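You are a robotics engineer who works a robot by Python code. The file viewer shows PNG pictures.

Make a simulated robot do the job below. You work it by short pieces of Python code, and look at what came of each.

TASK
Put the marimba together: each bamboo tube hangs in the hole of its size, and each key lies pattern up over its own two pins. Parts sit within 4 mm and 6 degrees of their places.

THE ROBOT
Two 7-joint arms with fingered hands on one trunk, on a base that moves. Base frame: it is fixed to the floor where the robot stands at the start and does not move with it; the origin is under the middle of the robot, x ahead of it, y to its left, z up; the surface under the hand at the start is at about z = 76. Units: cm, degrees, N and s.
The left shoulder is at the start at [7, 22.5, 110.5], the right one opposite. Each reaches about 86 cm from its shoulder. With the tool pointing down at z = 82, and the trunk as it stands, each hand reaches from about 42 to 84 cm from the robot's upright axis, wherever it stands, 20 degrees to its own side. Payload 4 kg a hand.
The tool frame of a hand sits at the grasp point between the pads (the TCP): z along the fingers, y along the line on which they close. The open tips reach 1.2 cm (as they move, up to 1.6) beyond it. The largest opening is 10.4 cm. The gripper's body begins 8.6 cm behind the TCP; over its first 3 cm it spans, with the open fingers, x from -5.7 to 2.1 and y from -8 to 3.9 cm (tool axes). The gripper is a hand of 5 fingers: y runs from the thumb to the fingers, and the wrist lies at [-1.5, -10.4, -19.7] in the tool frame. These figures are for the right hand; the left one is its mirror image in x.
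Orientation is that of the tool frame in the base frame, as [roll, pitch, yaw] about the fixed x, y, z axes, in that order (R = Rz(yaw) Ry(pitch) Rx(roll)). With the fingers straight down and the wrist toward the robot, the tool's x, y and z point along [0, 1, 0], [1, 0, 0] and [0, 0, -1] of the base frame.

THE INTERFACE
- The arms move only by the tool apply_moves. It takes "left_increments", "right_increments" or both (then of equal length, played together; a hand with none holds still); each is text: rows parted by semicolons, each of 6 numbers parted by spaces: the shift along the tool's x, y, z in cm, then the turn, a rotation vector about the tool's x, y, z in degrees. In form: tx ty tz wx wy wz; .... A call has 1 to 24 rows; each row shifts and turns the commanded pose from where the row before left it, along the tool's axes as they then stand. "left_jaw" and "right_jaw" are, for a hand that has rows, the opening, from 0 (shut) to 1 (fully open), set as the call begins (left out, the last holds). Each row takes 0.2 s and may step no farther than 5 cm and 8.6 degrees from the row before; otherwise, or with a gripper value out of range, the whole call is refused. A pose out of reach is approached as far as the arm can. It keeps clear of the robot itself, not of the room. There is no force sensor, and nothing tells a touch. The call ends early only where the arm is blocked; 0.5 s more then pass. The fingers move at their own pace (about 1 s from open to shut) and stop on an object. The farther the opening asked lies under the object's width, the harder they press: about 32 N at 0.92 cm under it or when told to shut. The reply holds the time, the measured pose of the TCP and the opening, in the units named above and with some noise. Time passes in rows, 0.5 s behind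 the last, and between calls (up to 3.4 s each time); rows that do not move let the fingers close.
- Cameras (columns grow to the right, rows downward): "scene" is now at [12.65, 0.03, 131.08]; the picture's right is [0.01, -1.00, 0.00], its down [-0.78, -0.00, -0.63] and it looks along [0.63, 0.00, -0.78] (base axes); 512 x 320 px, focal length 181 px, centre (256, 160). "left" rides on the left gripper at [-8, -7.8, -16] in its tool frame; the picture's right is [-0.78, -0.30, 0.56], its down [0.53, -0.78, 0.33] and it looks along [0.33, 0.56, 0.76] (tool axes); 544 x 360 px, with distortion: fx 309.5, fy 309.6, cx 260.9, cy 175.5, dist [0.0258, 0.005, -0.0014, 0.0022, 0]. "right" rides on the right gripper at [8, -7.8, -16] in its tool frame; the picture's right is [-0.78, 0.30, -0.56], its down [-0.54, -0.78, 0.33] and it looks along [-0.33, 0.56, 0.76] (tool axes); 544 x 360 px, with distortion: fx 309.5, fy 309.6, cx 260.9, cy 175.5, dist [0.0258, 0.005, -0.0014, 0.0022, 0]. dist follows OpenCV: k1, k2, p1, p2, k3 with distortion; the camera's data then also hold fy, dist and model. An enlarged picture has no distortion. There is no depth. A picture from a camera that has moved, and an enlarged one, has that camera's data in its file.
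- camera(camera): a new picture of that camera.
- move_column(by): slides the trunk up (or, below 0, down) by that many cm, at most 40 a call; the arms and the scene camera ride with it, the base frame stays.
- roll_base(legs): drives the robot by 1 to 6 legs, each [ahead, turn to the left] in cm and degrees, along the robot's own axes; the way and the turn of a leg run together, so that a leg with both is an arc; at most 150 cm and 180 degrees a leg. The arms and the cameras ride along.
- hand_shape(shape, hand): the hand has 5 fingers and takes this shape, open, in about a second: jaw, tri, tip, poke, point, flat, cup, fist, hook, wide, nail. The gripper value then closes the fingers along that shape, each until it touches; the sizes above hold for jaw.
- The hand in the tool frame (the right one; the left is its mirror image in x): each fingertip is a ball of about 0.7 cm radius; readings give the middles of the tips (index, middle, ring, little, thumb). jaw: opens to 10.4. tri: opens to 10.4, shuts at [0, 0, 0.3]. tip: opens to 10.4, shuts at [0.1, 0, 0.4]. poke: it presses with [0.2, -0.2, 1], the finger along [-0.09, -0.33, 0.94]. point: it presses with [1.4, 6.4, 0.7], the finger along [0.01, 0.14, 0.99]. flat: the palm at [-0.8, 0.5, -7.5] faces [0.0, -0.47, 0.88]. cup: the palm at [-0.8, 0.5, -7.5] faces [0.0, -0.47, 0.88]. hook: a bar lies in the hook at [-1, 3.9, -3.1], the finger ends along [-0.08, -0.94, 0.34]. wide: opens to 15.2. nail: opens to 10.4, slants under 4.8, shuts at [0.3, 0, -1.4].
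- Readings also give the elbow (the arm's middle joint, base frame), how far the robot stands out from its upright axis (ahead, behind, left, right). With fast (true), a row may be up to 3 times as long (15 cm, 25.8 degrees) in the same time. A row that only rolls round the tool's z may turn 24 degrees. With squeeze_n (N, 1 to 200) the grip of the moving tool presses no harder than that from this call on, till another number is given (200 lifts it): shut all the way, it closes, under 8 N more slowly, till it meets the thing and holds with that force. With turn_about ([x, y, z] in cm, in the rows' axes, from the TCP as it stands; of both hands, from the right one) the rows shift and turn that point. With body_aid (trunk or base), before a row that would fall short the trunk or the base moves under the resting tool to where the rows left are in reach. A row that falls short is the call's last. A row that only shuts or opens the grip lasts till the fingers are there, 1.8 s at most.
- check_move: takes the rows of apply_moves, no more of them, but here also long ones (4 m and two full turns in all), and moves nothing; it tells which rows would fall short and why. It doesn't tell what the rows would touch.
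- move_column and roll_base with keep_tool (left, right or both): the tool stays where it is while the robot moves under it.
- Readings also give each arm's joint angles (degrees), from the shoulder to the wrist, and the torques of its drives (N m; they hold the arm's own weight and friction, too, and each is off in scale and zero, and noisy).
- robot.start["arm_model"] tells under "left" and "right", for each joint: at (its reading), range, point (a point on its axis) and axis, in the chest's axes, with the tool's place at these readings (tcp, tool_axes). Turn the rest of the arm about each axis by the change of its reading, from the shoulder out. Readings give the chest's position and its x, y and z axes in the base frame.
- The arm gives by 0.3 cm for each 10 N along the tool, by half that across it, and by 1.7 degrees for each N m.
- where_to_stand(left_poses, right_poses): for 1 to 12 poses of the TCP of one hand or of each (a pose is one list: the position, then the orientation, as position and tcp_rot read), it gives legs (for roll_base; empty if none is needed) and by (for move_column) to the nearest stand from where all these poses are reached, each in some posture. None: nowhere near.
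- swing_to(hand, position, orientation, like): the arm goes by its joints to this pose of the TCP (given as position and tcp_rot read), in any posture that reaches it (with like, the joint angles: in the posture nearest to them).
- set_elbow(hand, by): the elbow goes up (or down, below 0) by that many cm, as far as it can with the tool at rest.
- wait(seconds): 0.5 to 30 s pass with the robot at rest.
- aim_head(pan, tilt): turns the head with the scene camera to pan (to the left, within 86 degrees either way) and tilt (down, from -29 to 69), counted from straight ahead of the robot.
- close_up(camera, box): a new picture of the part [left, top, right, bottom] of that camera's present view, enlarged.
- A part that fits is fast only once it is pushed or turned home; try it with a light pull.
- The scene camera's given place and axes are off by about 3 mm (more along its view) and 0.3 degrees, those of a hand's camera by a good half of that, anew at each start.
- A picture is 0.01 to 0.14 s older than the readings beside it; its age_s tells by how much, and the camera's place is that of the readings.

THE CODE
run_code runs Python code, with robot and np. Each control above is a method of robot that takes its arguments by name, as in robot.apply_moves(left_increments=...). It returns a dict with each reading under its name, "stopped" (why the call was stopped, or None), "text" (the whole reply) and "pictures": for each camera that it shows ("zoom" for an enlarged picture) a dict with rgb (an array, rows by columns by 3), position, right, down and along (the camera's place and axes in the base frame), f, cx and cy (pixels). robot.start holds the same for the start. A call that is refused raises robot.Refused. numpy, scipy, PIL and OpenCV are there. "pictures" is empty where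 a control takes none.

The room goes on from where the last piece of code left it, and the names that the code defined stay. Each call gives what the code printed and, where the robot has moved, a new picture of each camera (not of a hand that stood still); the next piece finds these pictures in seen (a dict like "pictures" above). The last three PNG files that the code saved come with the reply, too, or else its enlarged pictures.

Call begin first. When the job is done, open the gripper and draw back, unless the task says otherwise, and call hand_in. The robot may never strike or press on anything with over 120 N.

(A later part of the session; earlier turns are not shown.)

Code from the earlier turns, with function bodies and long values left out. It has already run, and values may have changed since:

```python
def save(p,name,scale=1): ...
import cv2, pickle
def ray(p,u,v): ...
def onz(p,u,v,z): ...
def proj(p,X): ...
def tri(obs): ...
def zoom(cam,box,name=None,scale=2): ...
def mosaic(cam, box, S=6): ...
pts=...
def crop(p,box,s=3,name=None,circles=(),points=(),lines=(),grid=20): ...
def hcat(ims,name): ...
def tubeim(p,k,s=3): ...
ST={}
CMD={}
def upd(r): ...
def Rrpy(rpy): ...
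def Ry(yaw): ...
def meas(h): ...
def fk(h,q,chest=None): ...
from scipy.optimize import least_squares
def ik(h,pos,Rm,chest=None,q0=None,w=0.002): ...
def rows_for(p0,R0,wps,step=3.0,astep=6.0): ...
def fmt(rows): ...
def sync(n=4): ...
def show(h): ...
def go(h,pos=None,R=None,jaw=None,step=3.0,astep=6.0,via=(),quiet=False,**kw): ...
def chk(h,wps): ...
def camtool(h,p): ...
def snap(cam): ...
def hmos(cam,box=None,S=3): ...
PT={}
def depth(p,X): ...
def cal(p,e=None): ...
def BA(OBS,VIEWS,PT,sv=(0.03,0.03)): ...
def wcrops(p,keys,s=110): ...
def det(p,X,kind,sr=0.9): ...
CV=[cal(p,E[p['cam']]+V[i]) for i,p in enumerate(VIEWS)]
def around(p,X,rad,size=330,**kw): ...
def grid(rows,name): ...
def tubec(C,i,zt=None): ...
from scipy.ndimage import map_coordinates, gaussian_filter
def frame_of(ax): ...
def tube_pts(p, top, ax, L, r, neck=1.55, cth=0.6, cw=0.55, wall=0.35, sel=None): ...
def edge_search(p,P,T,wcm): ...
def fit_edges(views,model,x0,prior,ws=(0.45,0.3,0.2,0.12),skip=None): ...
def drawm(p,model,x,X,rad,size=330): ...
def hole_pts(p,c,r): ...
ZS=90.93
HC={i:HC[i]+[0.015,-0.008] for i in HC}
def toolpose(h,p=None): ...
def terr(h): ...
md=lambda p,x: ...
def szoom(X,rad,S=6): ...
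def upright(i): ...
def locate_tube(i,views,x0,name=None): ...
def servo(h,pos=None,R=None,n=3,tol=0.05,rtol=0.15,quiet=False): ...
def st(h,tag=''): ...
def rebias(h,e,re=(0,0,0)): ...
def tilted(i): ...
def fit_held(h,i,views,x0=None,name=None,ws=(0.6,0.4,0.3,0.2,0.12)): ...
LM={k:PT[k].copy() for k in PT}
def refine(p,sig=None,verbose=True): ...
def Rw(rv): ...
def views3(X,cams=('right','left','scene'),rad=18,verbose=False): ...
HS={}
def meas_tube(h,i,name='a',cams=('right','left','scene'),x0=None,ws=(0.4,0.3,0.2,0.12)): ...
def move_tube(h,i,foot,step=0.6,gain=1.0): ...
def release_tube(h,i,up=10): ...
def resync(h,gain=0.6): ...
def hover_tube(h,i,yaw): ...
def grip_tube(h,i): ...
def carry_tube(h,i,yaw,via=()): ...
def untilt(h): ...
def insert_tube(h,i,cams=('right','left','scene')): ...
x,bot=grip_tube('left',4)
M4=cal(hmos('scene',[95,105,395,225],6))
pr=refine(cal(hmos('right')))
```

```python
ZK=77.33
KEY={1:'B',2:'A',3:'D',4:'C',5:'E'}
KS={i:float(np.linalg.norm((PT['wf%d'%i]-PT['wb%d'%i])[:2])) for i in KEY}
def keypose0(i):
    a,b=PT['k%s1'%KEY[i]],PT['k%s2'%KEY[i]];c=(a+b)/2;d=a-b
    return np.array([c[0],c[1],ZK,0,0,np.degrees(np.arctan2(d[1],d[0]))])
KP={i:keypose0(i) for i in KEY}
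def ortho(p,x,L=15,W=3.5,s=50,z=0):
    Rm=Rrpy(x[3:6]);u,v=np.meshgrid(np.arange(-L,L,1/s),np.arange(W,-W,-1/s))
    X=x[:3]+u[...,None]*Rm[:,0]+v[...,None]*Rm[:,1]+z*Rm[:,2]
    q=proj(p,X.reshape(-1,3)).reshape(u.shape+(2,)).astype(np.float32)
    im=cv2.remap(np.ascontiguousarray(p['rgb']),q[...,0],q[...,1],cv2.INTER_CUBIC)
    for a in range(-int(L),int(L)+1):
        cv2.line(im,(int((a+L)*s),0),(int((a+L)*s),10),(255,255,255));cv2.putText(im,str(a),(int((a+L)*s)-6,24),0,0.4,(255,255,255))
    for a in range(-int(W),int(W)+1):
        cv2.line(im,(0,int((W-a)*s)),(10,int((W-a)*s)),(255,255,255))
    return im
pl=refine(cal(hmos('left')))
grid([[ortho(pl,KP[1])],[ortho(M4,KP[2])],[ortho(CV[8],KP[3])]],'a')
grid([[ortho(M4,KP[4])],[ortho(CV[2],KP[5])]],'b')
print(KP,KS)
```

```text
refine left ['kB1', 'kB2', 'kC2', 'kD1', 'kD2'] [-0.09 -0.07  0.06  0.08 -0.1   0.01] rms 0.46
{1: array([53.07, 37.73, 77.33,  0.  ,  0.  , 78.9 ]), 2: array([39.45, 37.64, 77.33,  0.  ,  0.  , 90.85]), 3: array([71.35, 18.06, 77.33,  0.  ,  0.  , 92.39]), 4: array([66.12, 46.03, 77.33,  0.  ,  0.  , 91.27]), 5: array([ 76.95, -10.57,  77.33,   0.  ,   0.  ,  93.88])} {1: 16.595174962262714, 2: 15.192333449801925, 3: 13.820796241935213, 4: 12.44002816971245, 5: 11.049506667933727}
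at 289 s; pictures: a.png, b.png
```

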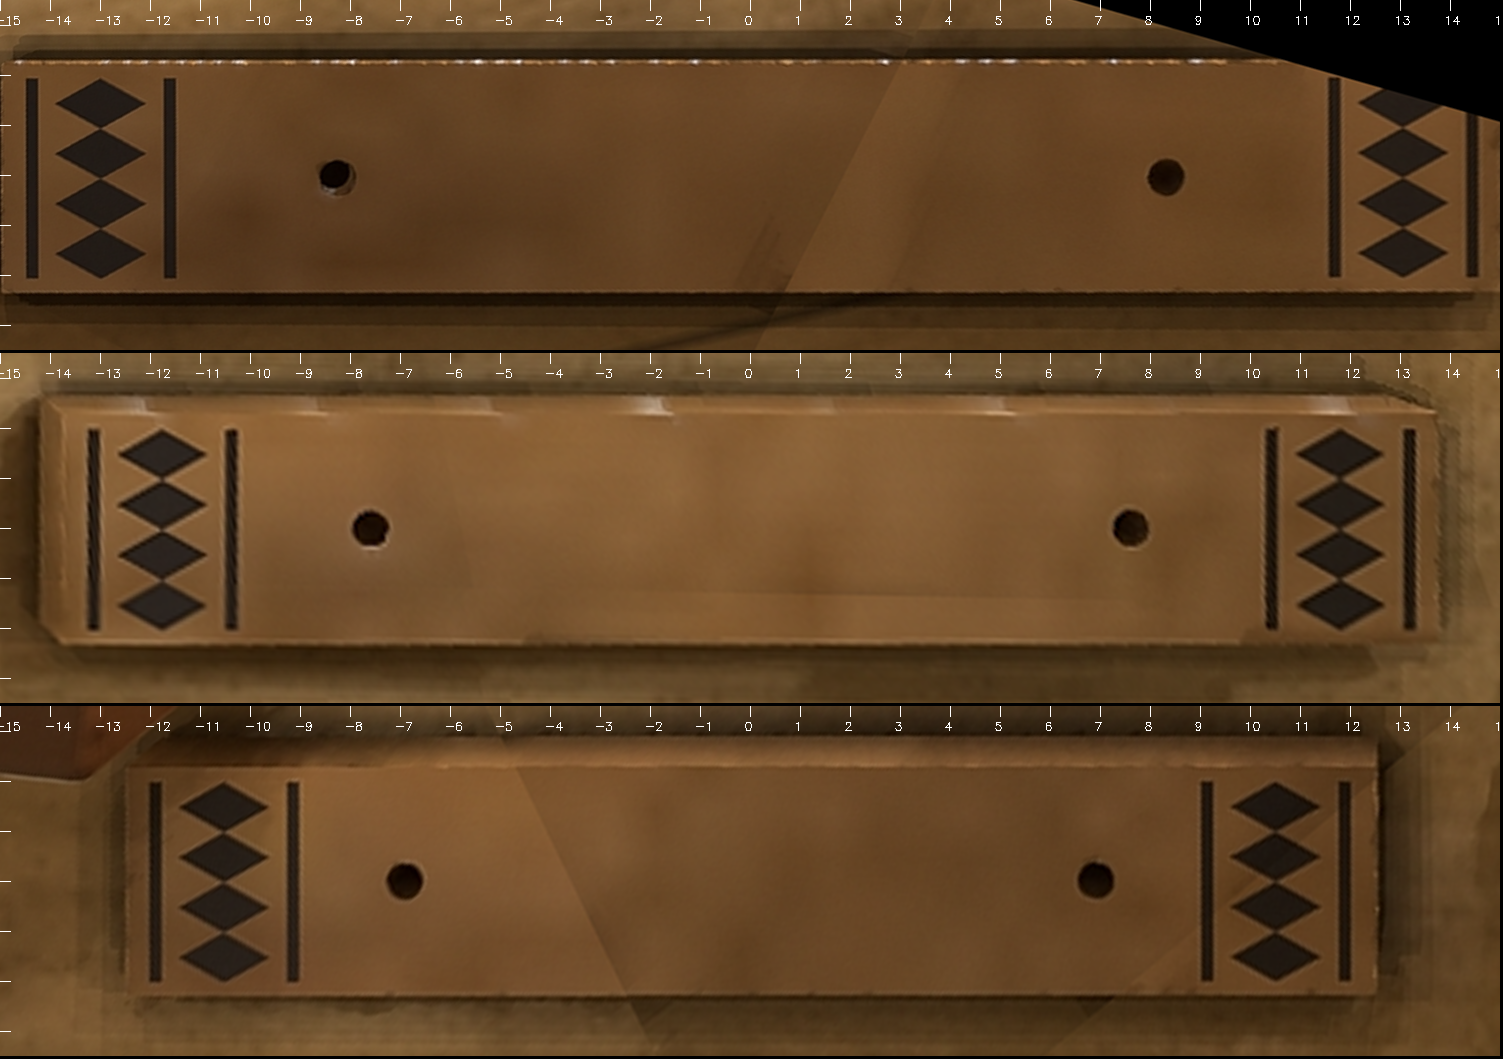

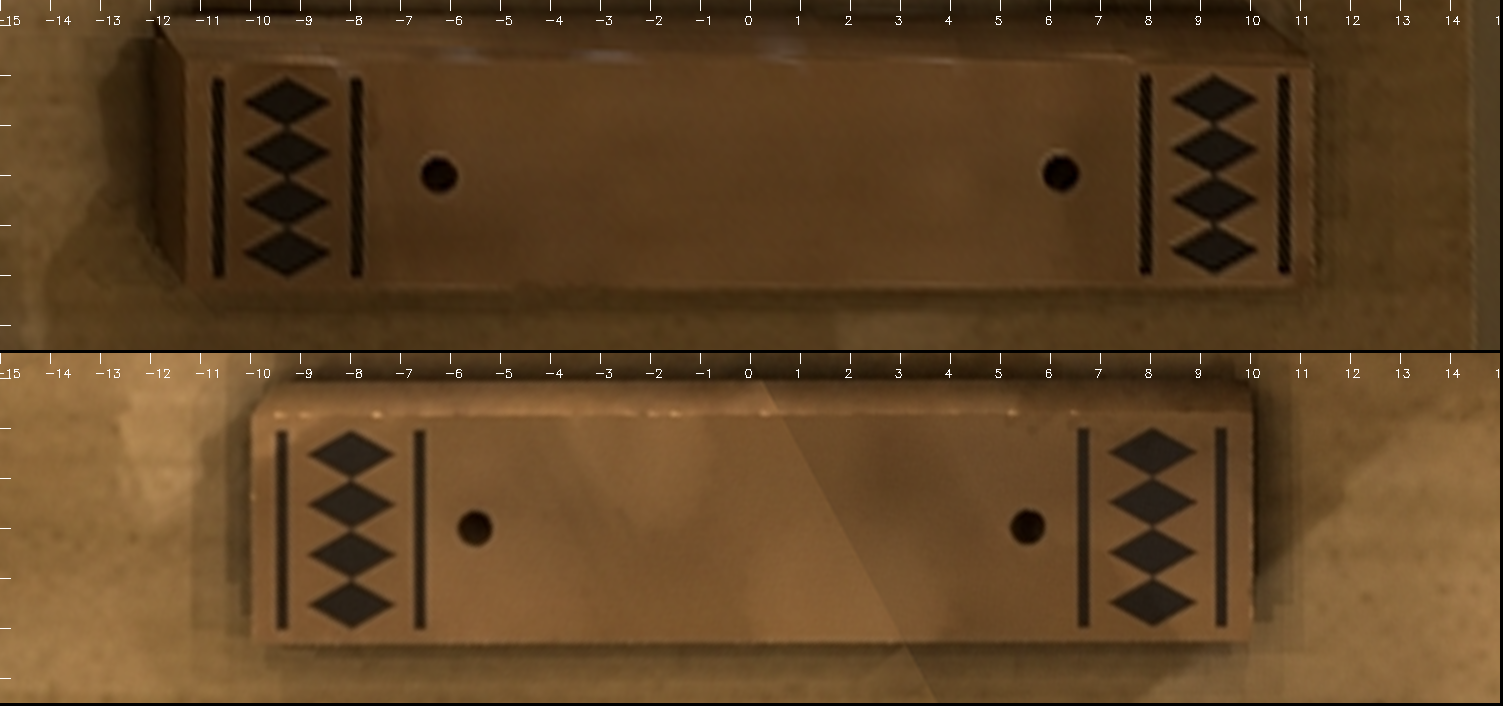

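```python
def patch(p,c,z,r=4,s=15):
    u,v=np.meshgrid(np.arange(-r,r,1/s),np.arange(-r,r,1/s));X=np.stack([c[0]+u,c[1]+v,0*u+z],-1)
    q=proj(p,X.reshape(-1,3)).reshape(u.shape+(2,)).astype(np.float32)
    g=cv2.remap(np.ascontiguousarray(p['rgb']).astype(np.float32).mean(2),q[...,0],q[...,1],cv2.INTER_LINEAR);g=np.log(g+10)
    g=gaussian_filter(g,1)-gaussian_filter(g,5);return (g-g.mean())/g.std()
for c,va,vb in [((56.5,22),CV[8],M4),((56.5,22),pl,CV[9]),((57.5,-36),CV[1],M4),((46.5,22),pl,CV[9])]:
    zs=np.arange(75.4,76.7,0.05);sc=[(patch(va,c,z,2.5)*patch(vb,c,z,2.5)).mean() for z in zs]
    print(c,zs[np.argmax(sc)],max(sc))
for k in ['pf1','pf3','pf5','pb1','pb3','pb5']:
    w=PT['w'+k[1:]];o,d=ray(CV[9],*pts[k][0]);t=((w[:2]-o[:2])@d[:2])/(d[:2]@d[:2]);print(k,'top approx',(o+t*d)[2])
KL={1:30,2:27.5,3:25,4:22.5,5:20}
def key_local(i):
    P=[];T=[];K=[];H=KL[i]/2
    for s in(1,-1):
        for yc in(-1.5,-.5,.5,1.5):
            for sx in(1,-1):
                for sy in(1,-1):
                    for f in(0.3,0.6):
                        P.append([s*(H-2)+sx*0.9*f,yc+sy*0.5*(1-f),0]);t=np.array([sx*0.9,-sy*0.5,0]);T.append(t/np.linalg.norm(t));K.append(s)
    return np.array(P),np.array(T),np.array(K)
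def key_mask(i,u,v,blur=0.05):
    H=KL[i]/2;a=np.abs(u);vv=np.abs((v+2)%1-0.5)
    d1=(np.abs(a-(H-2))/0.9+vv/0.5-1)*0.437;d1=np.where(np.abs(v)>2,np.maximum(d1,np.abs(v)-2),d1)
    d2=np.maximum(np.minimum(np.abs(a-(H-0.62)),np.abs(a-(H-3.38)))-0.12,np.abs(v)-2)
    d3=np.hypot(a-KL[i]*0.276,v)-0.36
    return 1/(1+np.exp(np.clip(np.minimum(np.minimum(d1,d2),d3)/blur,-30,30)))
def key_patches(i):
    H=KL[i]/2;out=[]
    for s in(1,-1):
        u,v=np.meshgrid(np.arange(H-3.9,H-0.2,0.07),np.arange(-2.2,2.21,0.07));out.append((s*u,v))
        u,v=np.meshgrid(np.arange(-0.8,0.81,0.05)+KL[i]*0.276,np.arange(-0.8,0.81,0.05));out.append((s*u,v))
    return out
def sample(p,x,u,v):
    if 'gr' not in p: p['gr']=np.log(gaussian_filter(p['rgb'][...,0].astype(np.float32),0.7)+15)
    Rm=Rrpy(x[3:6]);X=x[:3]+u[...,None]*Rm[:,0]+v[...,None]*Rm[:,1]
    q=proj(p,X.reshape(-1,3));H,W=p['gr'].shape
    inside=(q[:,0].min()>8)&(q[:,1].min()>10)&(q[:,0].max()<W-18)&(q[:,1].max()<H-8)
    return map_coordinates(p['gr'],[q[:,1],q[:,0]],order=1,mode='nearest').reshape(u.shape),inside
def nz(a): a=a-a.mean();return a/(a.std()+1e-6)
def key_obs(i,views,x,sr=0.6,thr=0.72):
    # match each end pattern and each hole in each view; gives 2D observations of points of the key
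    obs=[]
    for iv,p in enumerate(views):
        for ip,(u,v) in enumerate(key_patches(i)):
            g,ins=sample(p,x,u,v)
            if not ins: continue
            st=0.05;uu,vv=np.meshgrid(np.arange(u.min()-sr,u.max()+sr,st),np.arange(v.min()-sr,v.max()+sr,st))
            G,_=sample(p,x,uu,vv);n=int(round(sr/st))
            subs=[(u.min(),u.max(),v.min(),v.max())] if ip%2 else [(u.min(),u.max(),-2.2,0.0),(u.min(),u.max(),0.0,2.2)]
            for (a,b,c,d) in subs:
                ia=np.nonzero((uu[0]>=a)&(uu[0]<=b))[0];ib=np.nonzero((vv[:,0]>=c)&(vv[:,0]<=d))[0]
                Tm=-key_mask(i,uu[np.ix_(ib,ia)],vv[np.ix_(ib,ia)],0.03).astype(np.float32)
                j0,i0=max(ib[0]-n,0),max(ia[0]-n,0)
                C=cv2.matchTemplate(G[j0:ib[-1]+n+1,i0:ia[-1]+n+1].astype(np.float32),Tm,cv2.TM_CCOEFF_NORMED)
                jj,ii=np.unravel_index(np.argmax(C),C.shape)
                if C[jj,ii]<(thr if ip%2==0 else 0.8) or jj in(0,C.shape[0]-1) or ii in(0,C.shape[1]-1): continue
                sub=lambda l,m,r:0.5*(l-r)/(l-2*m+r)
                du=(i0+ii+sub(C[jj,ii-1],C[jj,ii],C[jj,ii+1])-ia[0])*st;dv=(j0+jj+sub(C[jj-1,ii],C[jj,ii],C[jj+1,ii])-ib[0])*st
                loc=np.array([(a+b)/2,(c+d)/2,0]);Rm=Rrpy(x[3:6])
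                obs.append((iv,ip,loc,proj(p,x[:3]+Rm@(loc+[du,dv,0]))[0],C[jj,ii]))
    return obs
def fit_key(i,views,x0,prior=(1,1,1,5,5,5),srs=(0.45,0.25,0.15),verbose=True):
    x=np.array(x0,float);x00=x.copy()
    for sr in srs:
        obs=key_obs(i,views,x,sr)
        if not obs: print('no match');return x,[]
        def f(x):
            Rm=Rrpy(x[3:6]);r=[]
            for iv,ip,loc,uv,c in obs:
                X=x[:3]+Rm@loc;p=views[iv];r.append((proj(p,X)[0]-uv)*depth(p,X)/p['f']/(0.02 if ip%2==0 else 0.04))
            return np.concatenate(r+[(x-x00)/np.array(prior)])
        s=least_squares(f,x,loss='soft_l1');x=s.x
    if verbose: print('key',i,x,'obs',' '.join('%s%d'%(views[o[0]]['cam'][0],o[1]) for o in obs),'rms %.3f'%(0.02*np.sqrt(np.mean(s.fun[:-6]**2))))
    return x,obs
for i in KEY:
    KP[i],_=fit_key(i,[M4,pl,pr]+CV[:9],KP[i])
```

```text
(56.5, 22) 75.89999999999998 0.88330626
(56.5, 22) 75.84999999999998 0.47765094
(57.5, -36) 76.64999999999993 0.08481656
(46.5, 22) 75.99999999999997 0.102611296
pf1 top approx 95.92957962889724
pf3 top approx 95.9530291013881
pf5 top approx 95.92623467050007
pb1 top approx 95.9757064659293
pb3 top approx 95.8774247383726
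pb5 top approx 95.90254068060366
key 1 [53.09 37.73 77.39  0.17 -0.1  79.03] obs s0 s0 s1 s2 s2 s3 l1 l2 l2 l3 r1 r2 r2 r3 l1 l2 l2 l3 rms 0.011
key 2 [39.45 37.6  77.43 -0.01 -0.12 90.91] obs s0 s0 s1 s2 s2 s3 rms 0.007
key 3 [71.36 18.05 77.36  0.15 -0.12 92.46] obs s0 s0 s1 l0 l0 l1 l2 l2 l3 r0 r0 r1 r2 r2 r3 r0 r2 r2 r3 r0 r0 r1 r2 r2 r3 r2 r3 r0 r0 r1 r2 r2 r3 r2 r2 r3 l2 l2 l3 l3 l0 l0 l1 l2 l2 l3 l0 l0 l1 l2 l2 l3 rms 0.018
key 4 [66.08 45.98 77.43  0.07 -0.04 91.48] obs s0 s0 s1 s2 s2 s3 l2 l2 l3 r2 r2 r3 l1 l2 l2 l3 rms 0.011
key 5 [ 76.95 -10.57  77.35   0.08   0.2   93.9 ] obs s0 s0 s1 s2 s2 s3 r0 r0 r1 r2 r2 r3 r0 r0 r1 r2 r2 r3 r2 r2 r3 r0 r1 r2 r2 r3 r0 r0 r1 r2 r2 r3 r0 r0 r1 r2 r2 r3 l0 l0 l1 l2 l2 l3 l0 l0 l1 l2 l3 l0 l0 l1 l0 l0 l1 rms 0.017
at 289 s; pictures: none, as the robot has not moved
```

```python
for uv in [(597,90),(635,90),(944,78),(1022,60),(1359,50)]: print('mallet',onz(M4,*uv,77))
def kpt(x,u,v=0,w=0): return x[:3]+Rrpy(x[3:6])@np.array([u,v,w])
def hover_key(h,i,u=0.0,z=81.0):
    x=KP[i];g=kpt(x,u)
    go(h,[g[0],g[1],z+4],x[5],jaw=0.66,step=2);resync(h);go(h,[g[0],g[1],z],x[5],quiet=True);upd(robot.wait(seconds=0.5))
    pr=cal(hmos(h));ps=szoom(x[:3],19)
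    xs,_=fit_key(i,[pr,ps],x,prior=(1,1,.1,.2,.2,3));print('moved by',xs-x)
    xr,ob=fit_key(i,[pr],xs,prior=(.3,.3,.1,.2,.2,.2))
    t,Rm=toolpose(h);print('tcp read',t-CMD[h][0],'hand-only',xr-xs)
    KP[i]=xs;HS['grip']=CMD[h][0]+(kpt(xr,u)-t)
    save(pr,'a.png')
    return xs
g=kpt(KP[3],9.5)
go('left',[g[0],g[1]+2,100],92.5)
hover_key('left',3,9.5);
```

```text
mallet [83.51 31.12 77.  ]
mallet [83.49 27.86 77.  ]
mallet [84.75  1.39 77.  ]
mallet [86.83 -5.41 77.  ]
mallet [ 87.89 -35.02  77.  ]
left at [70.72 29.39 99.94] err [-0.24 -0.15 -0.06] rerr [0.1 0.1 0.1] gap 4.43 elbow [33.5, 43.34, 110.95] q [46.3, 41.5, -36.8, 91.1, 38.5, -76.7, 30.8] chz 127.38
left at [71.04 27.5  84.86] err [ 0.08 -0.04 -0.14] rerr [0.1  0.1  0.14] gap 6.77 elbow [31.87, 40.18, 105.74] q [36.5, 34.5, -41.7, 78.2, 28.3, -58.0, 32.9] chz 127.47
  resync left [ 0.07 -0.08 -0.12] [0.09 0.11 0.09]
key 3 [71.18 17.94 77.56  0.13 -0.19 92.66] obs l0 l0 l1 s0 s1 rms 0.028
moved by [-0.18 -0.11  0.2  -0.02 -0.07  0.2 ]
key 3 [71.16 17.93 77.53  0.14 -0.19 92.6 ] obs l0 l0 l1 rms 0.014
tcp read [-0.07 -0.03 -0.17] hand-only [-0.02 -0.01 -0.03  0.02 -0.   -0.06]
at 296 s; pictures: scene, left, a.png
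```

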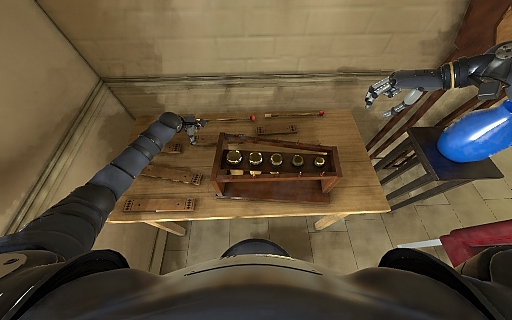

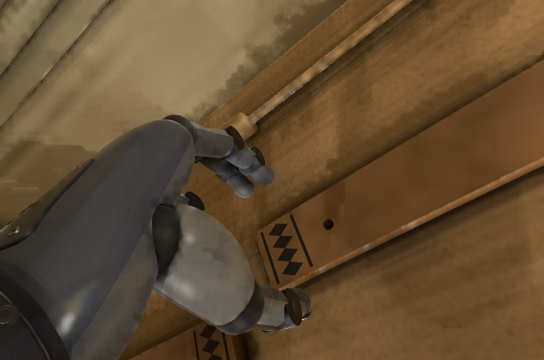

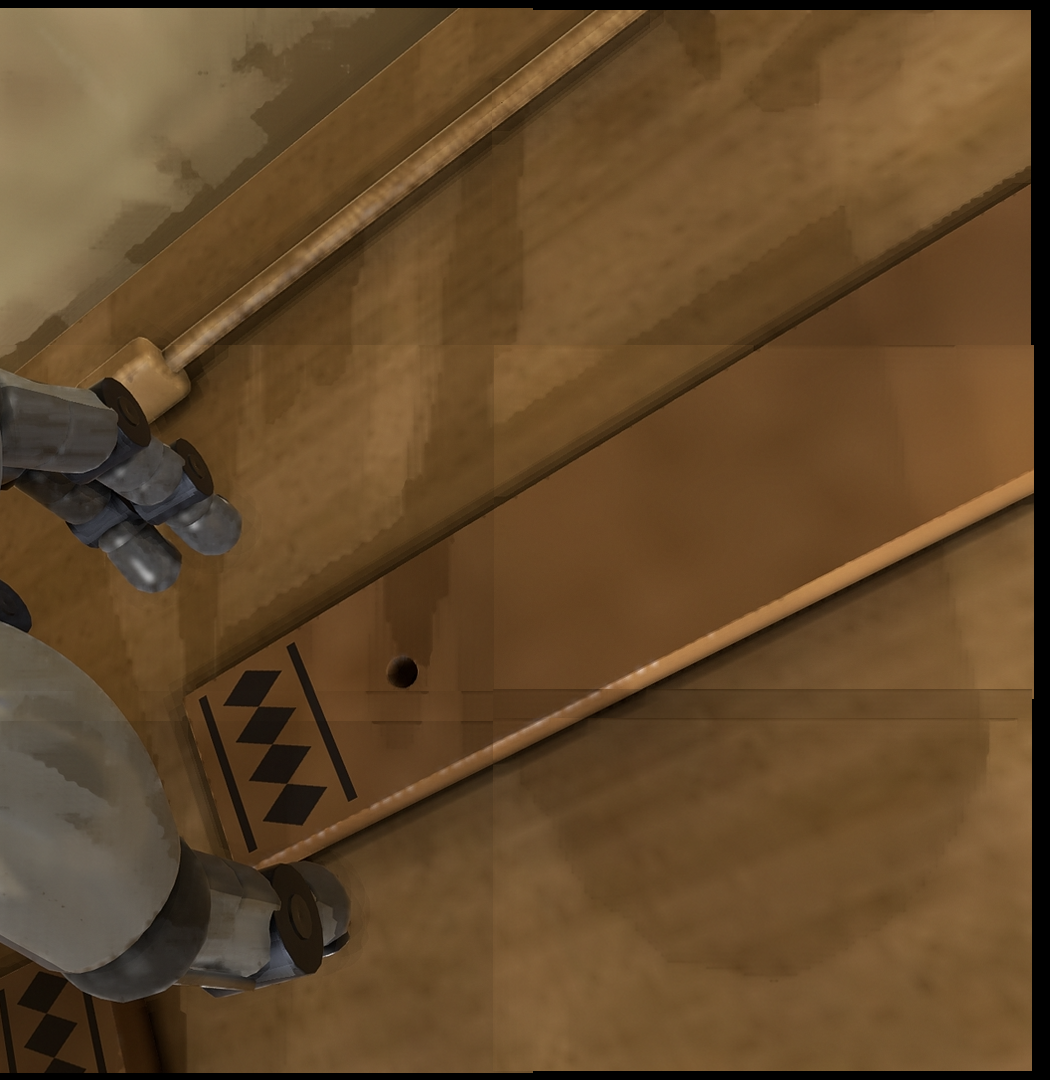

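```python
g=HS['grip']+[0,0,-0.2];print(g)
go('left',g,KP[3][5],step=0.7);st('left')
go('left',jaw=0.52,squeeze_n=10,quiet=True);print(ST['left_fingertips'])
go('left',jaw=0.0,squeeze_n=10);print(ST['left_fingertips'])
pl=cal(hmos('left'));ps=szoom(CMD['left'][0]+[0,-4,5],20)
xs,_=fit_key(3,[pl,ps],KP[3])
save(pl,'a.png');save(ps,'b.png',2)
```

```text
[70.8  27.45 77.53]
left at [70.91 27.31 77.61] err [ 0.11 -0.14  0.08] rerr [ 0.09  0.2  -0.16] gap 6.77 elbow [31.49, 37.59, 104.07] q [33.9, 29.8, -42.8, 66.7, 25.0, -47.4, 31.7] chz 127.47
 [ 0.04 -0.14  0.03] [ 0.03  0.18 -0.17] [33.9, 29.8, -42.8, 66.7, 25.0, -47.4, 31.7] [7.13, 0.08, 127.47]
[[-0.9, 3.26, 0.43], [0.89, 3.36, 0.36], [2.55, -0.66, -5.5], [3.53, -0.87, -6.18], [0.01, -3.45, 0.3]]
left at [70.9  27.31 77.56] err [ 0.1  -0.14  0.03] rerr [ 0.09  0.2  -0.16] gap 4.11 elbow [31.49, 37.59, 104.07] q [33.8, 29.7, -42.8, 66.7, 24.9, -47.4, 31.7] chz 127.47
[[-0.88, 2.71, 0.37], [0.85, 2.72, 0.35], [2.49, -0.79, -6.07], [3.57, -0.79, -6.57], [-0.03, -2.89, 0.33]]
key 3 [71.15 18.05 77.4  -0.51  0.93 92.22] obs l0 l0 l1 s1 rms 0.016
at 300 s; pictures: scene, left, a.png, b.png
```

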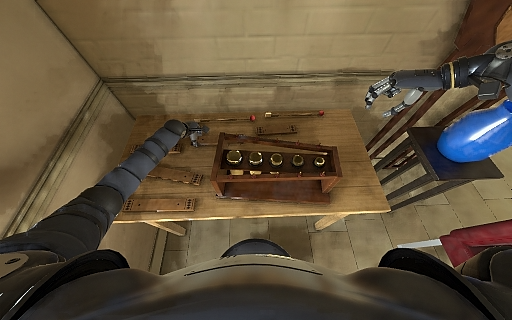

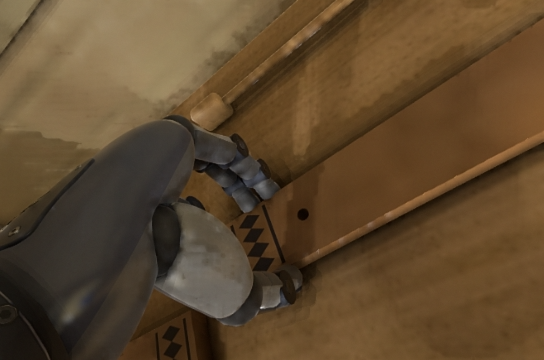

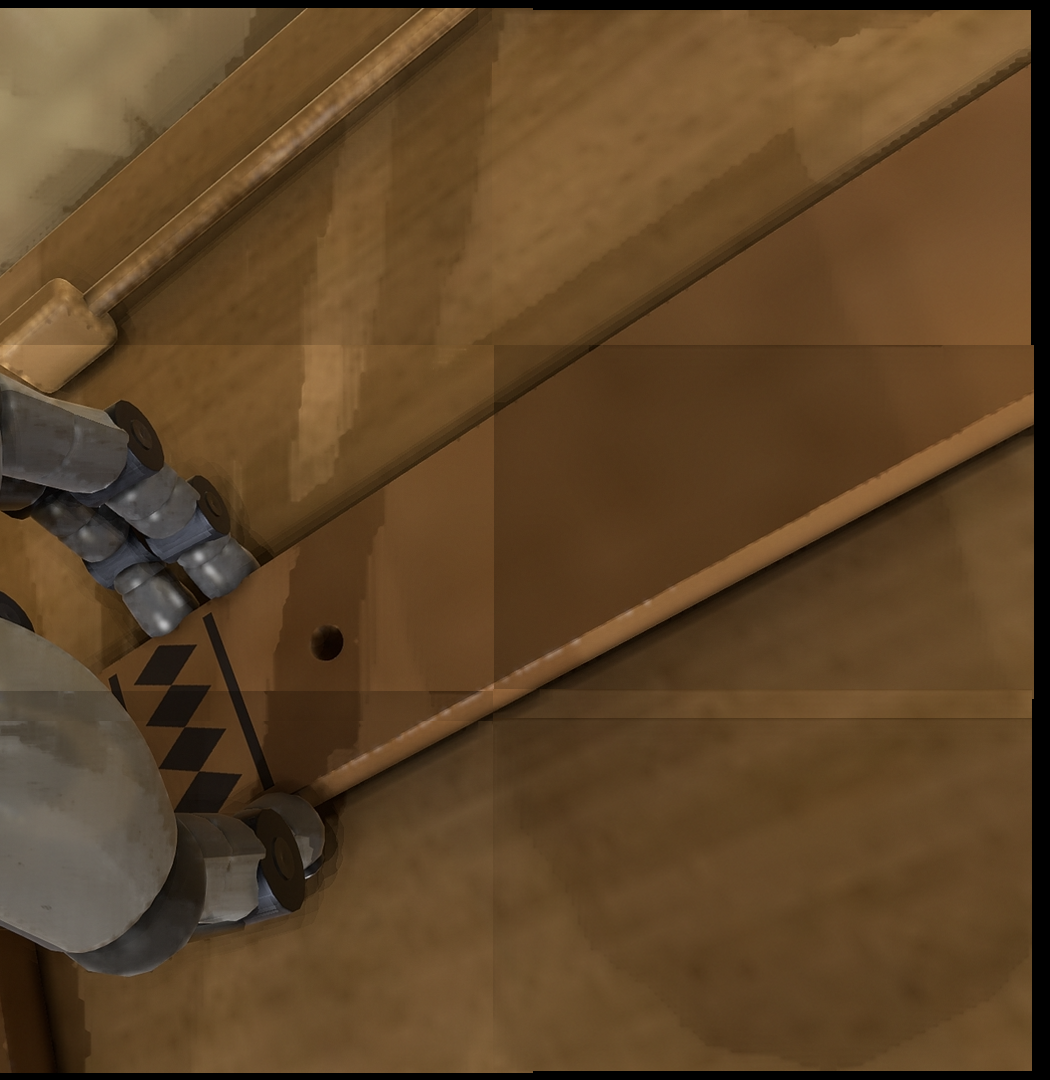

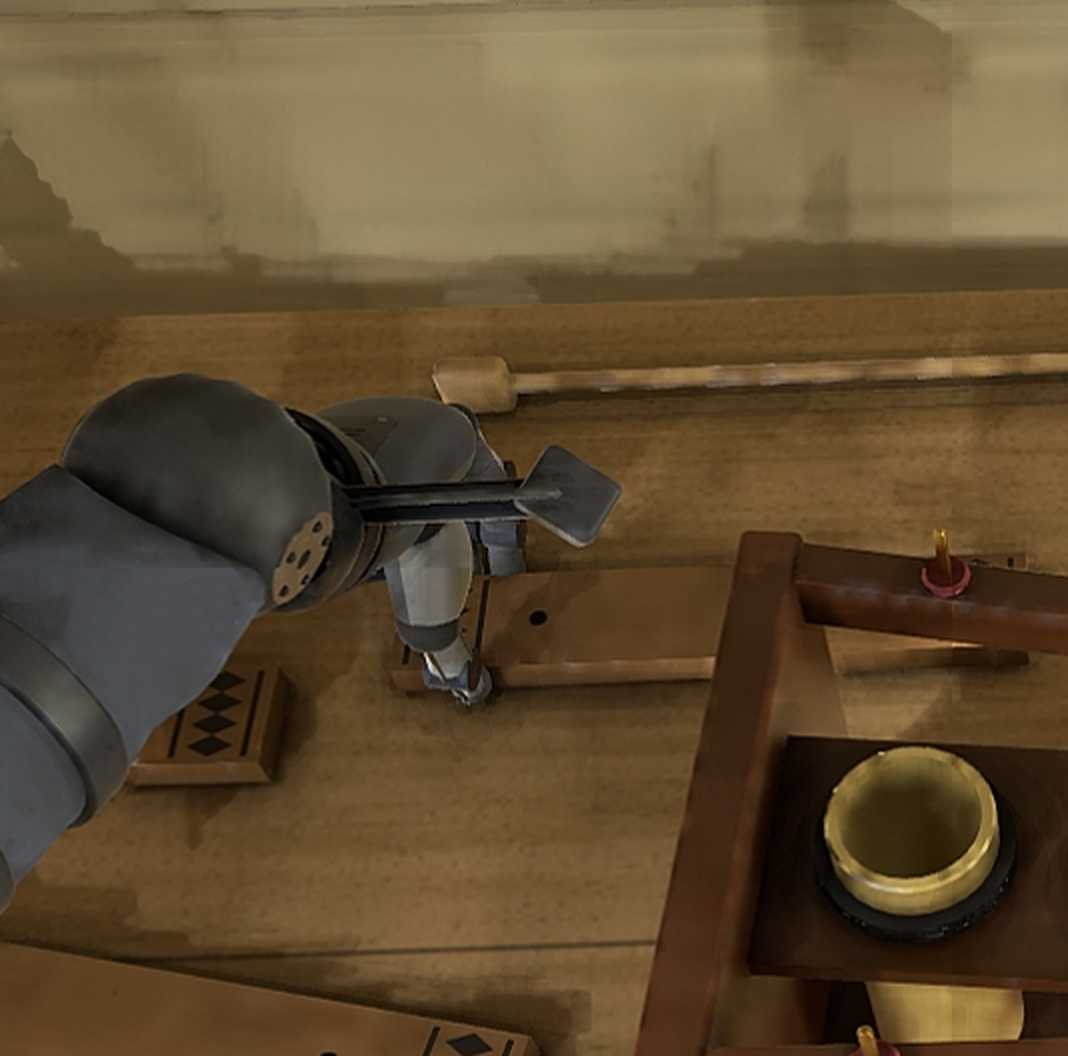

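```python
c=CMD['left'][0].copy()
go('left',c+[3.4,4.0,0.1],step=0.5,squeeze_n=20,jaw=0.0)
go('left',c+[3.6,9.0,0.1],step=0.6)
go('left',c+[3.6,9.0,0.0],jaw=0.54);
go('left',c+[3.6,9.0,8],step=1.5)
go('left',[66,30,98],70);upd(robot.wait(seconds=0.5))
pl=cal(hmos('left'));x0=KP[3]+[3.6,9,-0.15,0,0,0];ps=szoom(x0[:3],19);save(pl,'a.png');save(ps,'b.png',2)
for k in('kD1','kD2'): LM.pop(k)
```

```text
left at [74.24 31.48 77.56] err [ 0.04  0.03 -0.07] rerr [ 0.09  0.3  -0.16] gap 3.8 elbow [33.9, 37.05, 105.73] q [40.0, 28.3, -42.6, 53.3, 33.5, -41.9, 20.7] chz 127.47
left at [74.41 36.35 77.8 ] err [ 0.01 -0.1   0.17] rerr [-0.01  0.3  -0.06] gap 3.76 elbow [34.21, 38.43, 106.98] q [42.0, 31.0, -43.1, 47.4, 42.5, -38.3, 11.8] chz 127.49
left at [74.43 36.27 77.55] err [ 0.03 -0.18  0.02] rerr [-0.01  0.2  -0.06] gap 4.36 elbow [34.21, 38.43, 106.98] q [41.9, 30.9, -43.1, 47.3, 42.4, -38.1, 11.7] chz 127.49
left at [74.35 36.3  85.49] err [-0.05 -0.15 -0.04] rerr [ 0.09  0.3  -0.06] gap 5.67 elbow [33.32, 41.45, 108.8] q [42.7, 37.5, -41.0, 62.9, 41.2, -50.3, 17.4] chz 127.49
left at [65.8  29.87 97.99] err [-0.2  -0.13 -0.01] rerr [-0.1  -0.28 -0.2 ] gap 5.67 elbow [28.87, 48.14, 113.0] q [41.1, 52.9, -39.0, 97.0, 57.9, -64.0, 9.6] chz 127.48
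at 309 s; pictures: scene, left, a.png, b.png
```

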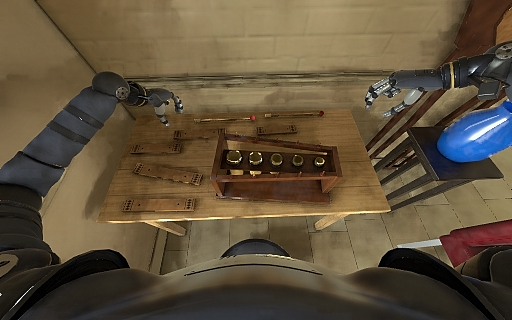

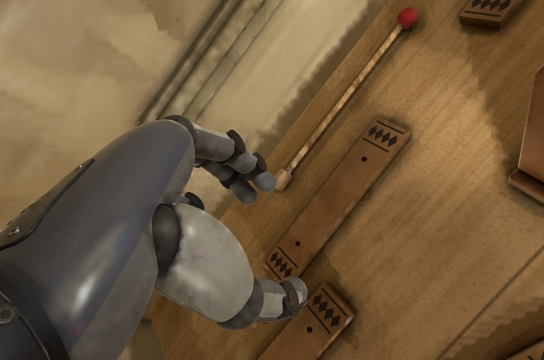

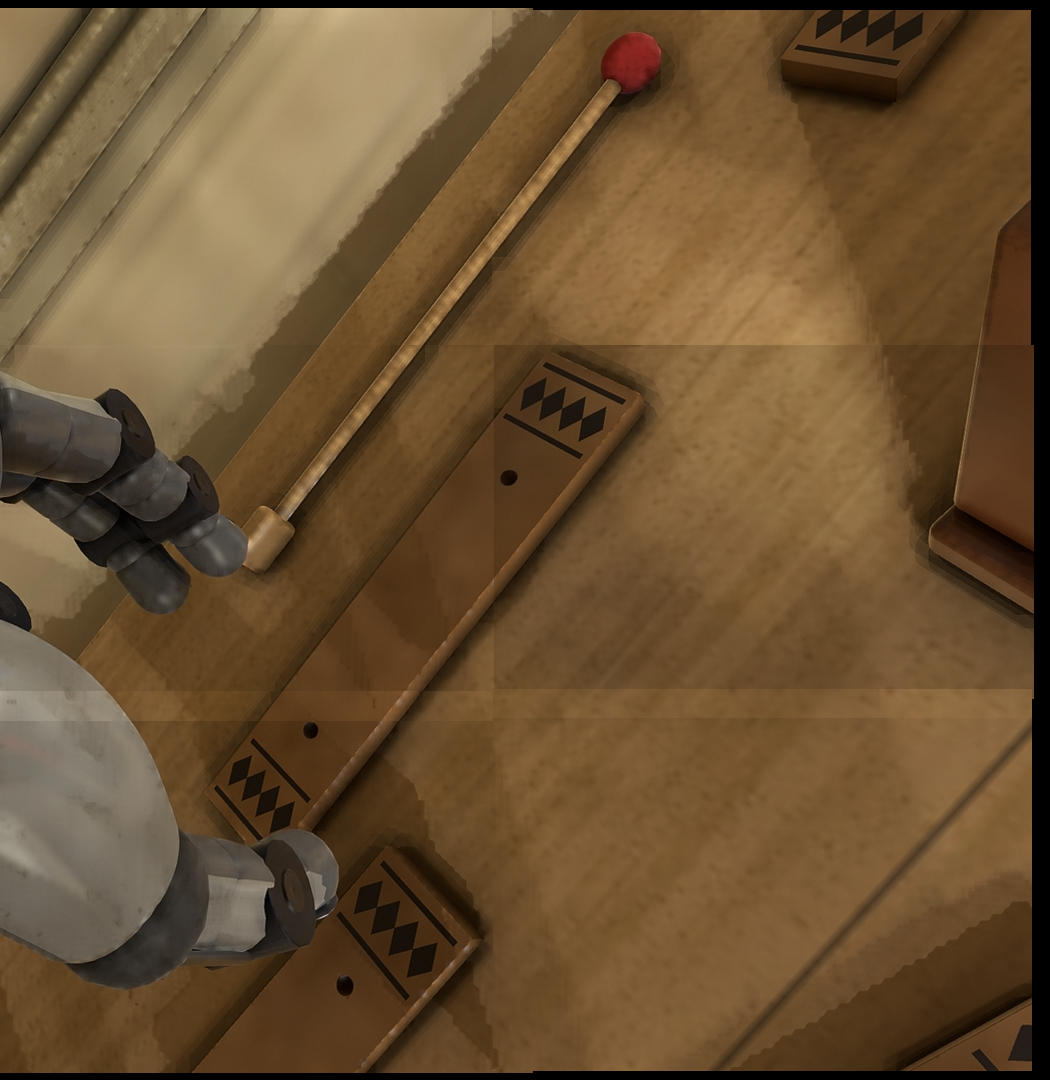

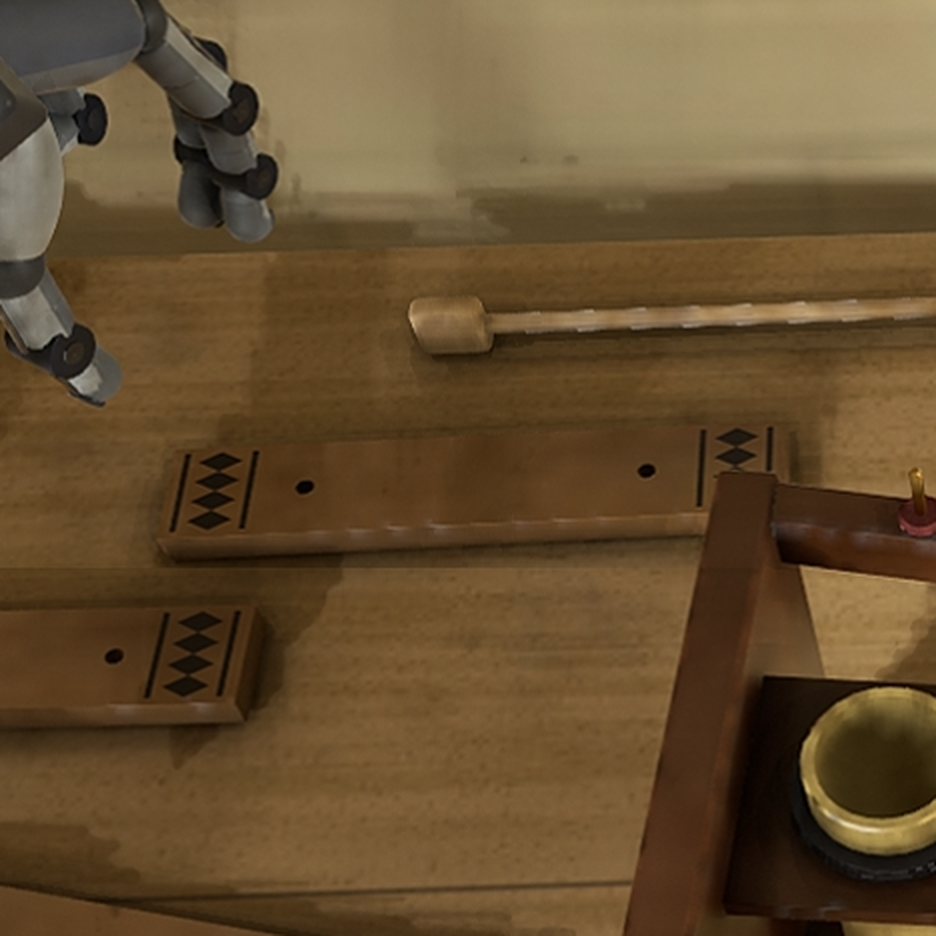

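```python
a=onz(pl,310,730,77.37);b=onz(pl,509,478,77.37);d=a-b
KP[3],_=fit_key(3,[refine(pl),ps],np.r_[(a+b)/2,0,0,np.degrees(np.arctan2(d[1],d[0]))])
LM['kD1']=kpt(KP[3],KL[3]*.276,0,-0.03);LM['kD2']=kpt(KP[3],-KL[3]*.276,0,-0.03)
go('left',[64,26,108],Rw([-18,0,0])@Ry(28))
go('right',[72,-18,106],105,via=[([62,-30,110],130)]);go('right',[76.95,-10.57,95],93.9)
def clearance(h):
    P=fk(h,ST[h+'_joint angles'])[2];el,wr=P[3],P[5];best=[]
    obst=[PT['w%s%d'%(s,i)]+[0,0,2.2] for s in 'fb' for i in range(1,6)]+[np.array(a) for a in [(62.1,13.1,93.5),(42.6,14.4,93.5),(43.8,-28.7,93.5),(55.5,-29.4,93.5)]]
    for o in obst:
        t=np.clip((o-el)@(wr-el)/((wr-el)@(wr-el)),0,1);best.append((round(float(np.linalg.norm(el+t*(wr-el)-o)),1),round(float(t),2),o))
    print('forearm axis to nearest',sorted(best,key=lambda a:a[0])[:2],'elbow',el,'wrist',wr)
clearance('right')
q,e,P=ik('right',np.array([76.95,-10.57,77.2]),Ry(93.9));print(q,e,P[3],P[5])
chk('right',[([76.95,-10.57,77.1],93.9)])
```

```text
refine left ['kC2'] [-0.01  0.01 -0.   -0.01 -0.01  0.  ] rms 0.01
key 3 [74.89 27.08 77.4   0.37 -0.29 93.49] obs l0 l0 l1 l2 l2 l3 s0 s0 s1 s2 s3 rms 0.012
left at [ 64.11  26.   107.89] err [ 0.11  0.   -0.11] rerr [-0.06 -0.08 -0.21] gap 5.67 elbow [31.32, 46.78, 113.8] q [47.8, 49.6, -29.2, 83.4, 102.3, -77.2, -42.2] chz 127.48
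right at [ 72.01 -17.88 105.88] err [ 0.01  0.12 -0.12] rerr [0.17 0.15 0.1 ] gap 3.87 elbow [39.65, -43.2, 123.95] q [80.3, 41.7, -79.7, 88.8, 62.3, -62.4, 35.6] chz 127.96
right at [ 77.23 -10.52  94.83] err [ 0.28  0.05 -0.17] rerr [-0.29 -0.12  0.2 ] gap 3.87 elbow [43.76, -33.13, 119.22] q [72.6, 22.2, -84.1, 67.3, 46.9, -56.9, 51.2] chz 128.17
forearm axis to nearest [(20.5, 0.78, array([ 56.64, -15.4 ,  95.92])), (20.7, 0.6, array([ 55.46, -22.76,  95.93]))] elbow [ 43.81 -33.17 119.02] wrist [ 66.85 -12.77 114.79]
[ 58.6    8.44 -87.52  36.15  42.65 -33.73  47.75] 0.0013716718290425456 [ 42.04 -25.41 111.1 ] [ 66.63 -12.78  96.93]
every row is in reach
right fingertips at the last pose, as now bent (base frame): [[79.6, -9.5, 76.7], [79.8, -11.2, 76.7], [76.5, -13.1, 82.7], [76.5, -14.2, 83.3], [74.3, -10.7, 76.8]]
at 316 s; pictures: scene, right, left
```

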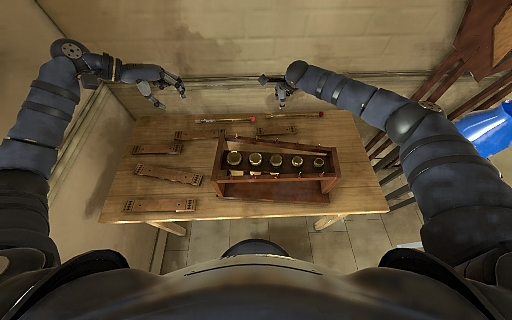

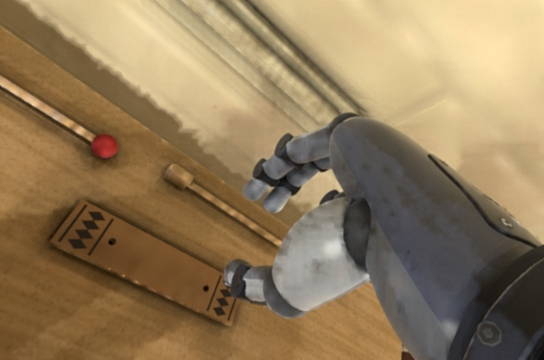

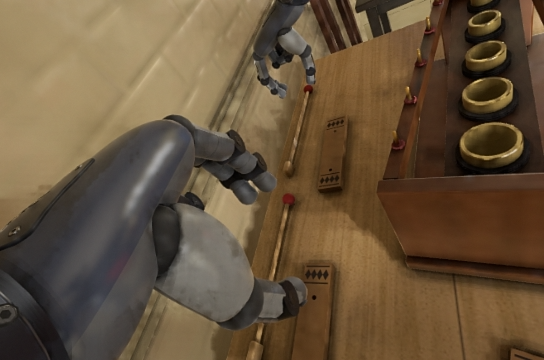

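```python
go('right',[76.95,-10.57,87],93.9,step=2);clearance('right')
r=upd(robot.set_elbow(hand='right',by=4));show('right');clearance('right')
hover_key('right',5);clearance('right')
save(cal(hmos('left',[250,0,544,200],4)),'b.png')
```

```text
right at [ 77.19 -10.42  86.98] err [ 0.24  0.15 -0.02] rerr [-0.3  -0.02 -0.3 ] gap 3.87 elbow [43.01, -30.81, 114.97] q [65.4, 18.2, -84.7, 58.4, 41.8, -49.0, 52.0] chz 128.22
forearm axis to nearest [(13.7, 0.79, array([ 56.64, -15.4 ,  95.92])), (14.6, 0.62, array([ 55.46, -22.76,  95.93]))] elbow [ 43.11 -30.97 115.09] wrist [ 66.75 -12.6  106.83]
right pos [77.17, -10.38, 87.01] rot [179.9, 0.2, 93.6] gap 3.87 elbow [44.82, -30.77, 119.12] q [75.1, 17.6, -104.7, 58.8, 51.8, -42.0, 61.7] chest [6.98, 0.02, 127.92]
forearm axis to nearest [(14.3, 0.86, array([ 56.64, -15.4 ,  95.92])), (14.6, 1.0, array([57.81, -8.04, 95.92]))] elbow [ 44.79 -30.61 119.2 ] wrist [ 66.7  -12.5  106.67]
right at [ 77.08 -10.69  84.93] err [ 0.13 -0.12 -0.07] rerr [-0.3  -0.02 -0.3 ] gap 6.73 elbow [44.82, -30.13, 117.98] q [72.9, 16.4, -104.5, 55.5, 51.2, -40.1, 60.8] chz 127.92
  resync right [ 0.1  -0.03 -0.01] [-0.15 -0.   -0.3 ]
key 5 [ 76.92 -10.58  77.4    0.09   0.2   93.87] obs r0 r1 s0 s0 s1 s2 s2 s3 rms 0.024
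moved by [-0.03 -0.02  0.05  0.01 -0.   -0.03]
key 5 [ 76.86 -10.64  77.42   0.08   0.18  93.85] obs r0 r0 r1 rms 0.009
tcp read [-0.05  0.02  0.07] hand-only [-0.05 -0.06  0.02 -0.01 -0.02 -0.02]
forearm axis to nearest [(9.6, 0.8, array([ 56.64, -15.4 ,  95.92])), (10.9, 0.94, array([57.81, -8.04, 95.92]))] elbow [ 44.18 -28.03 115.75] wrist [ 66.6  -12.61 100.79]
at 321 s; pictures: scene, right, a.png, b.png
```

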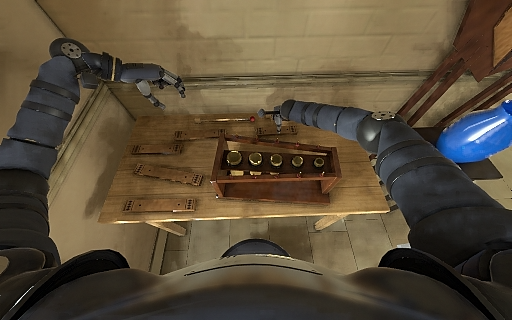

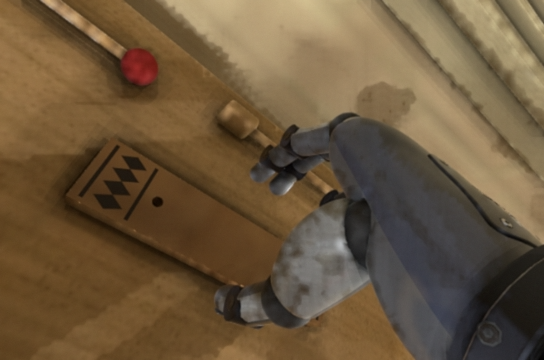

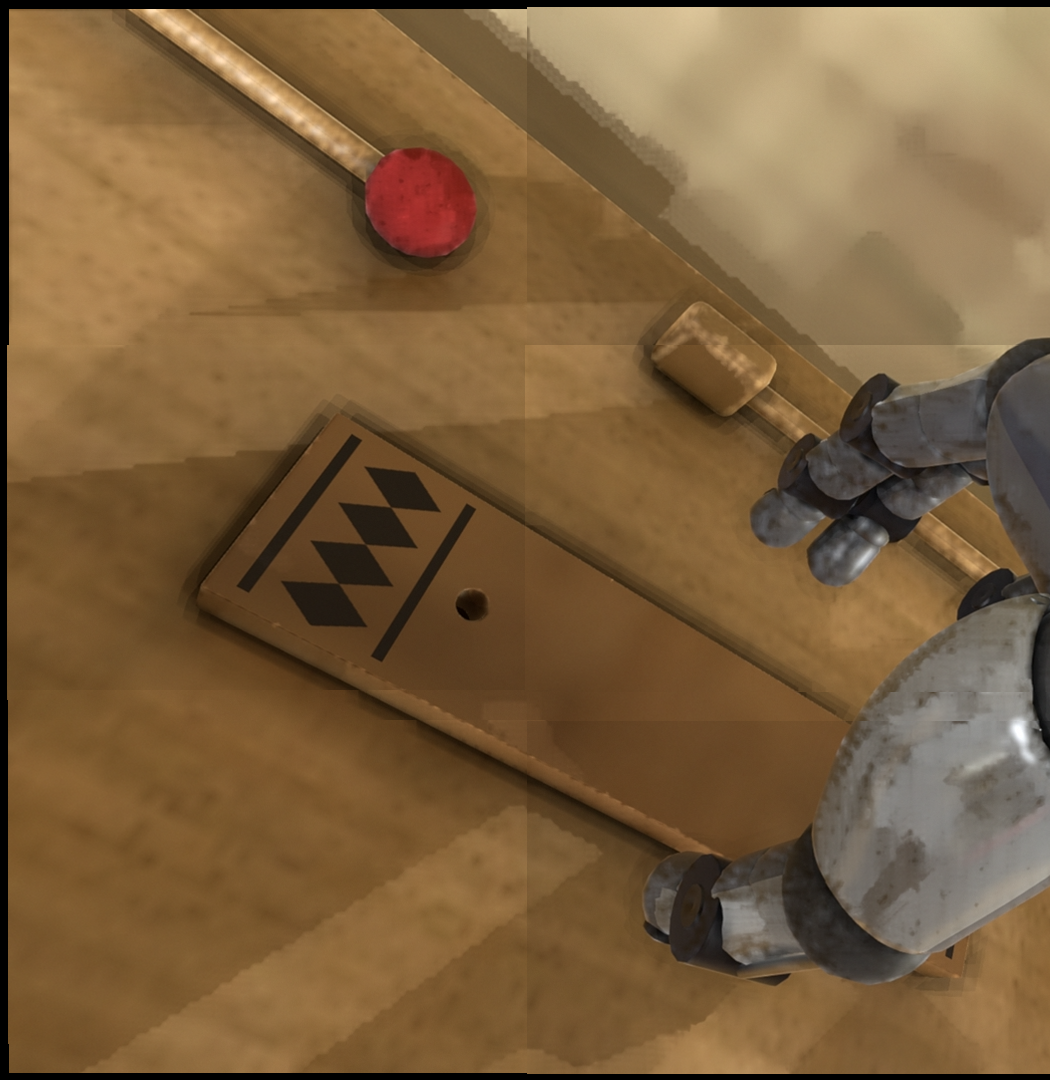

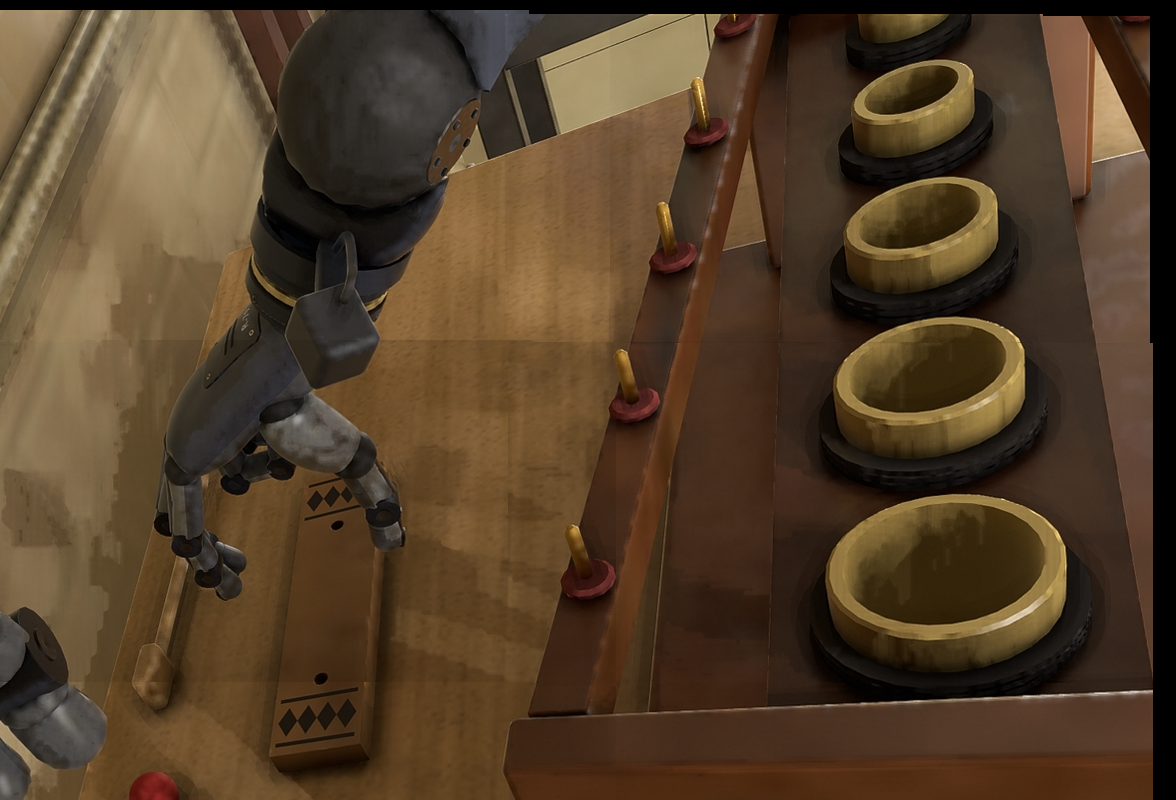

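```python
def down_key(h,i,u=0.0):
    g=HS['grip']+CMD[h][1][:,1]*0.08+[0,0,-0.2];print('grip',g)
    go(h,g,KP[i][5],step=0.7,quiet=True);upd(robot.wait(seconds=0.5))
    pr=cal(hmos(h));xr,ob=fit_key(i,[pr],KP[i],prior=(.3,.3,.15,.1,.1,.2));t,Rm=toolpose(h)
    rel=Rrpy(xr[3:6]).T@(t-kpt(xr,u));print('tcp in key frame',rel,'tcp',t,ST[h+'_position'],ST[h+'_tcp_rot']);clearance(h)
    return rel
rel=down_key('right',5)
p=cal(hmos('left',[290,80,400,190],6));save(p,'b.png',1.5)
```

```text
grip [ 76.99 -10.65  77.15]
key 5 [ 76.81 -10.69  77.4    0.09   0.2   93.86] obs r0 r0 r1 rms 0.006
tcp in key frame [ 0.02 -0.19 -0.23] tcp [ 76.99 -10.66  77.16] [77.06, -10.55, 77.19] [179.9, 0.2, 93.6]
forearm axis to nearest [(6.6, 0.74, array([ 56.64, -15.4 ,  95.92])), (9.1, 0.86, array([57.81, -8.04, 95.92]))] elbow [ 43.35 -25.27 113.1 ] wrist [ 66.7  -12.7   96.93]
at 323 s; pictures: scene, right, b.png
```

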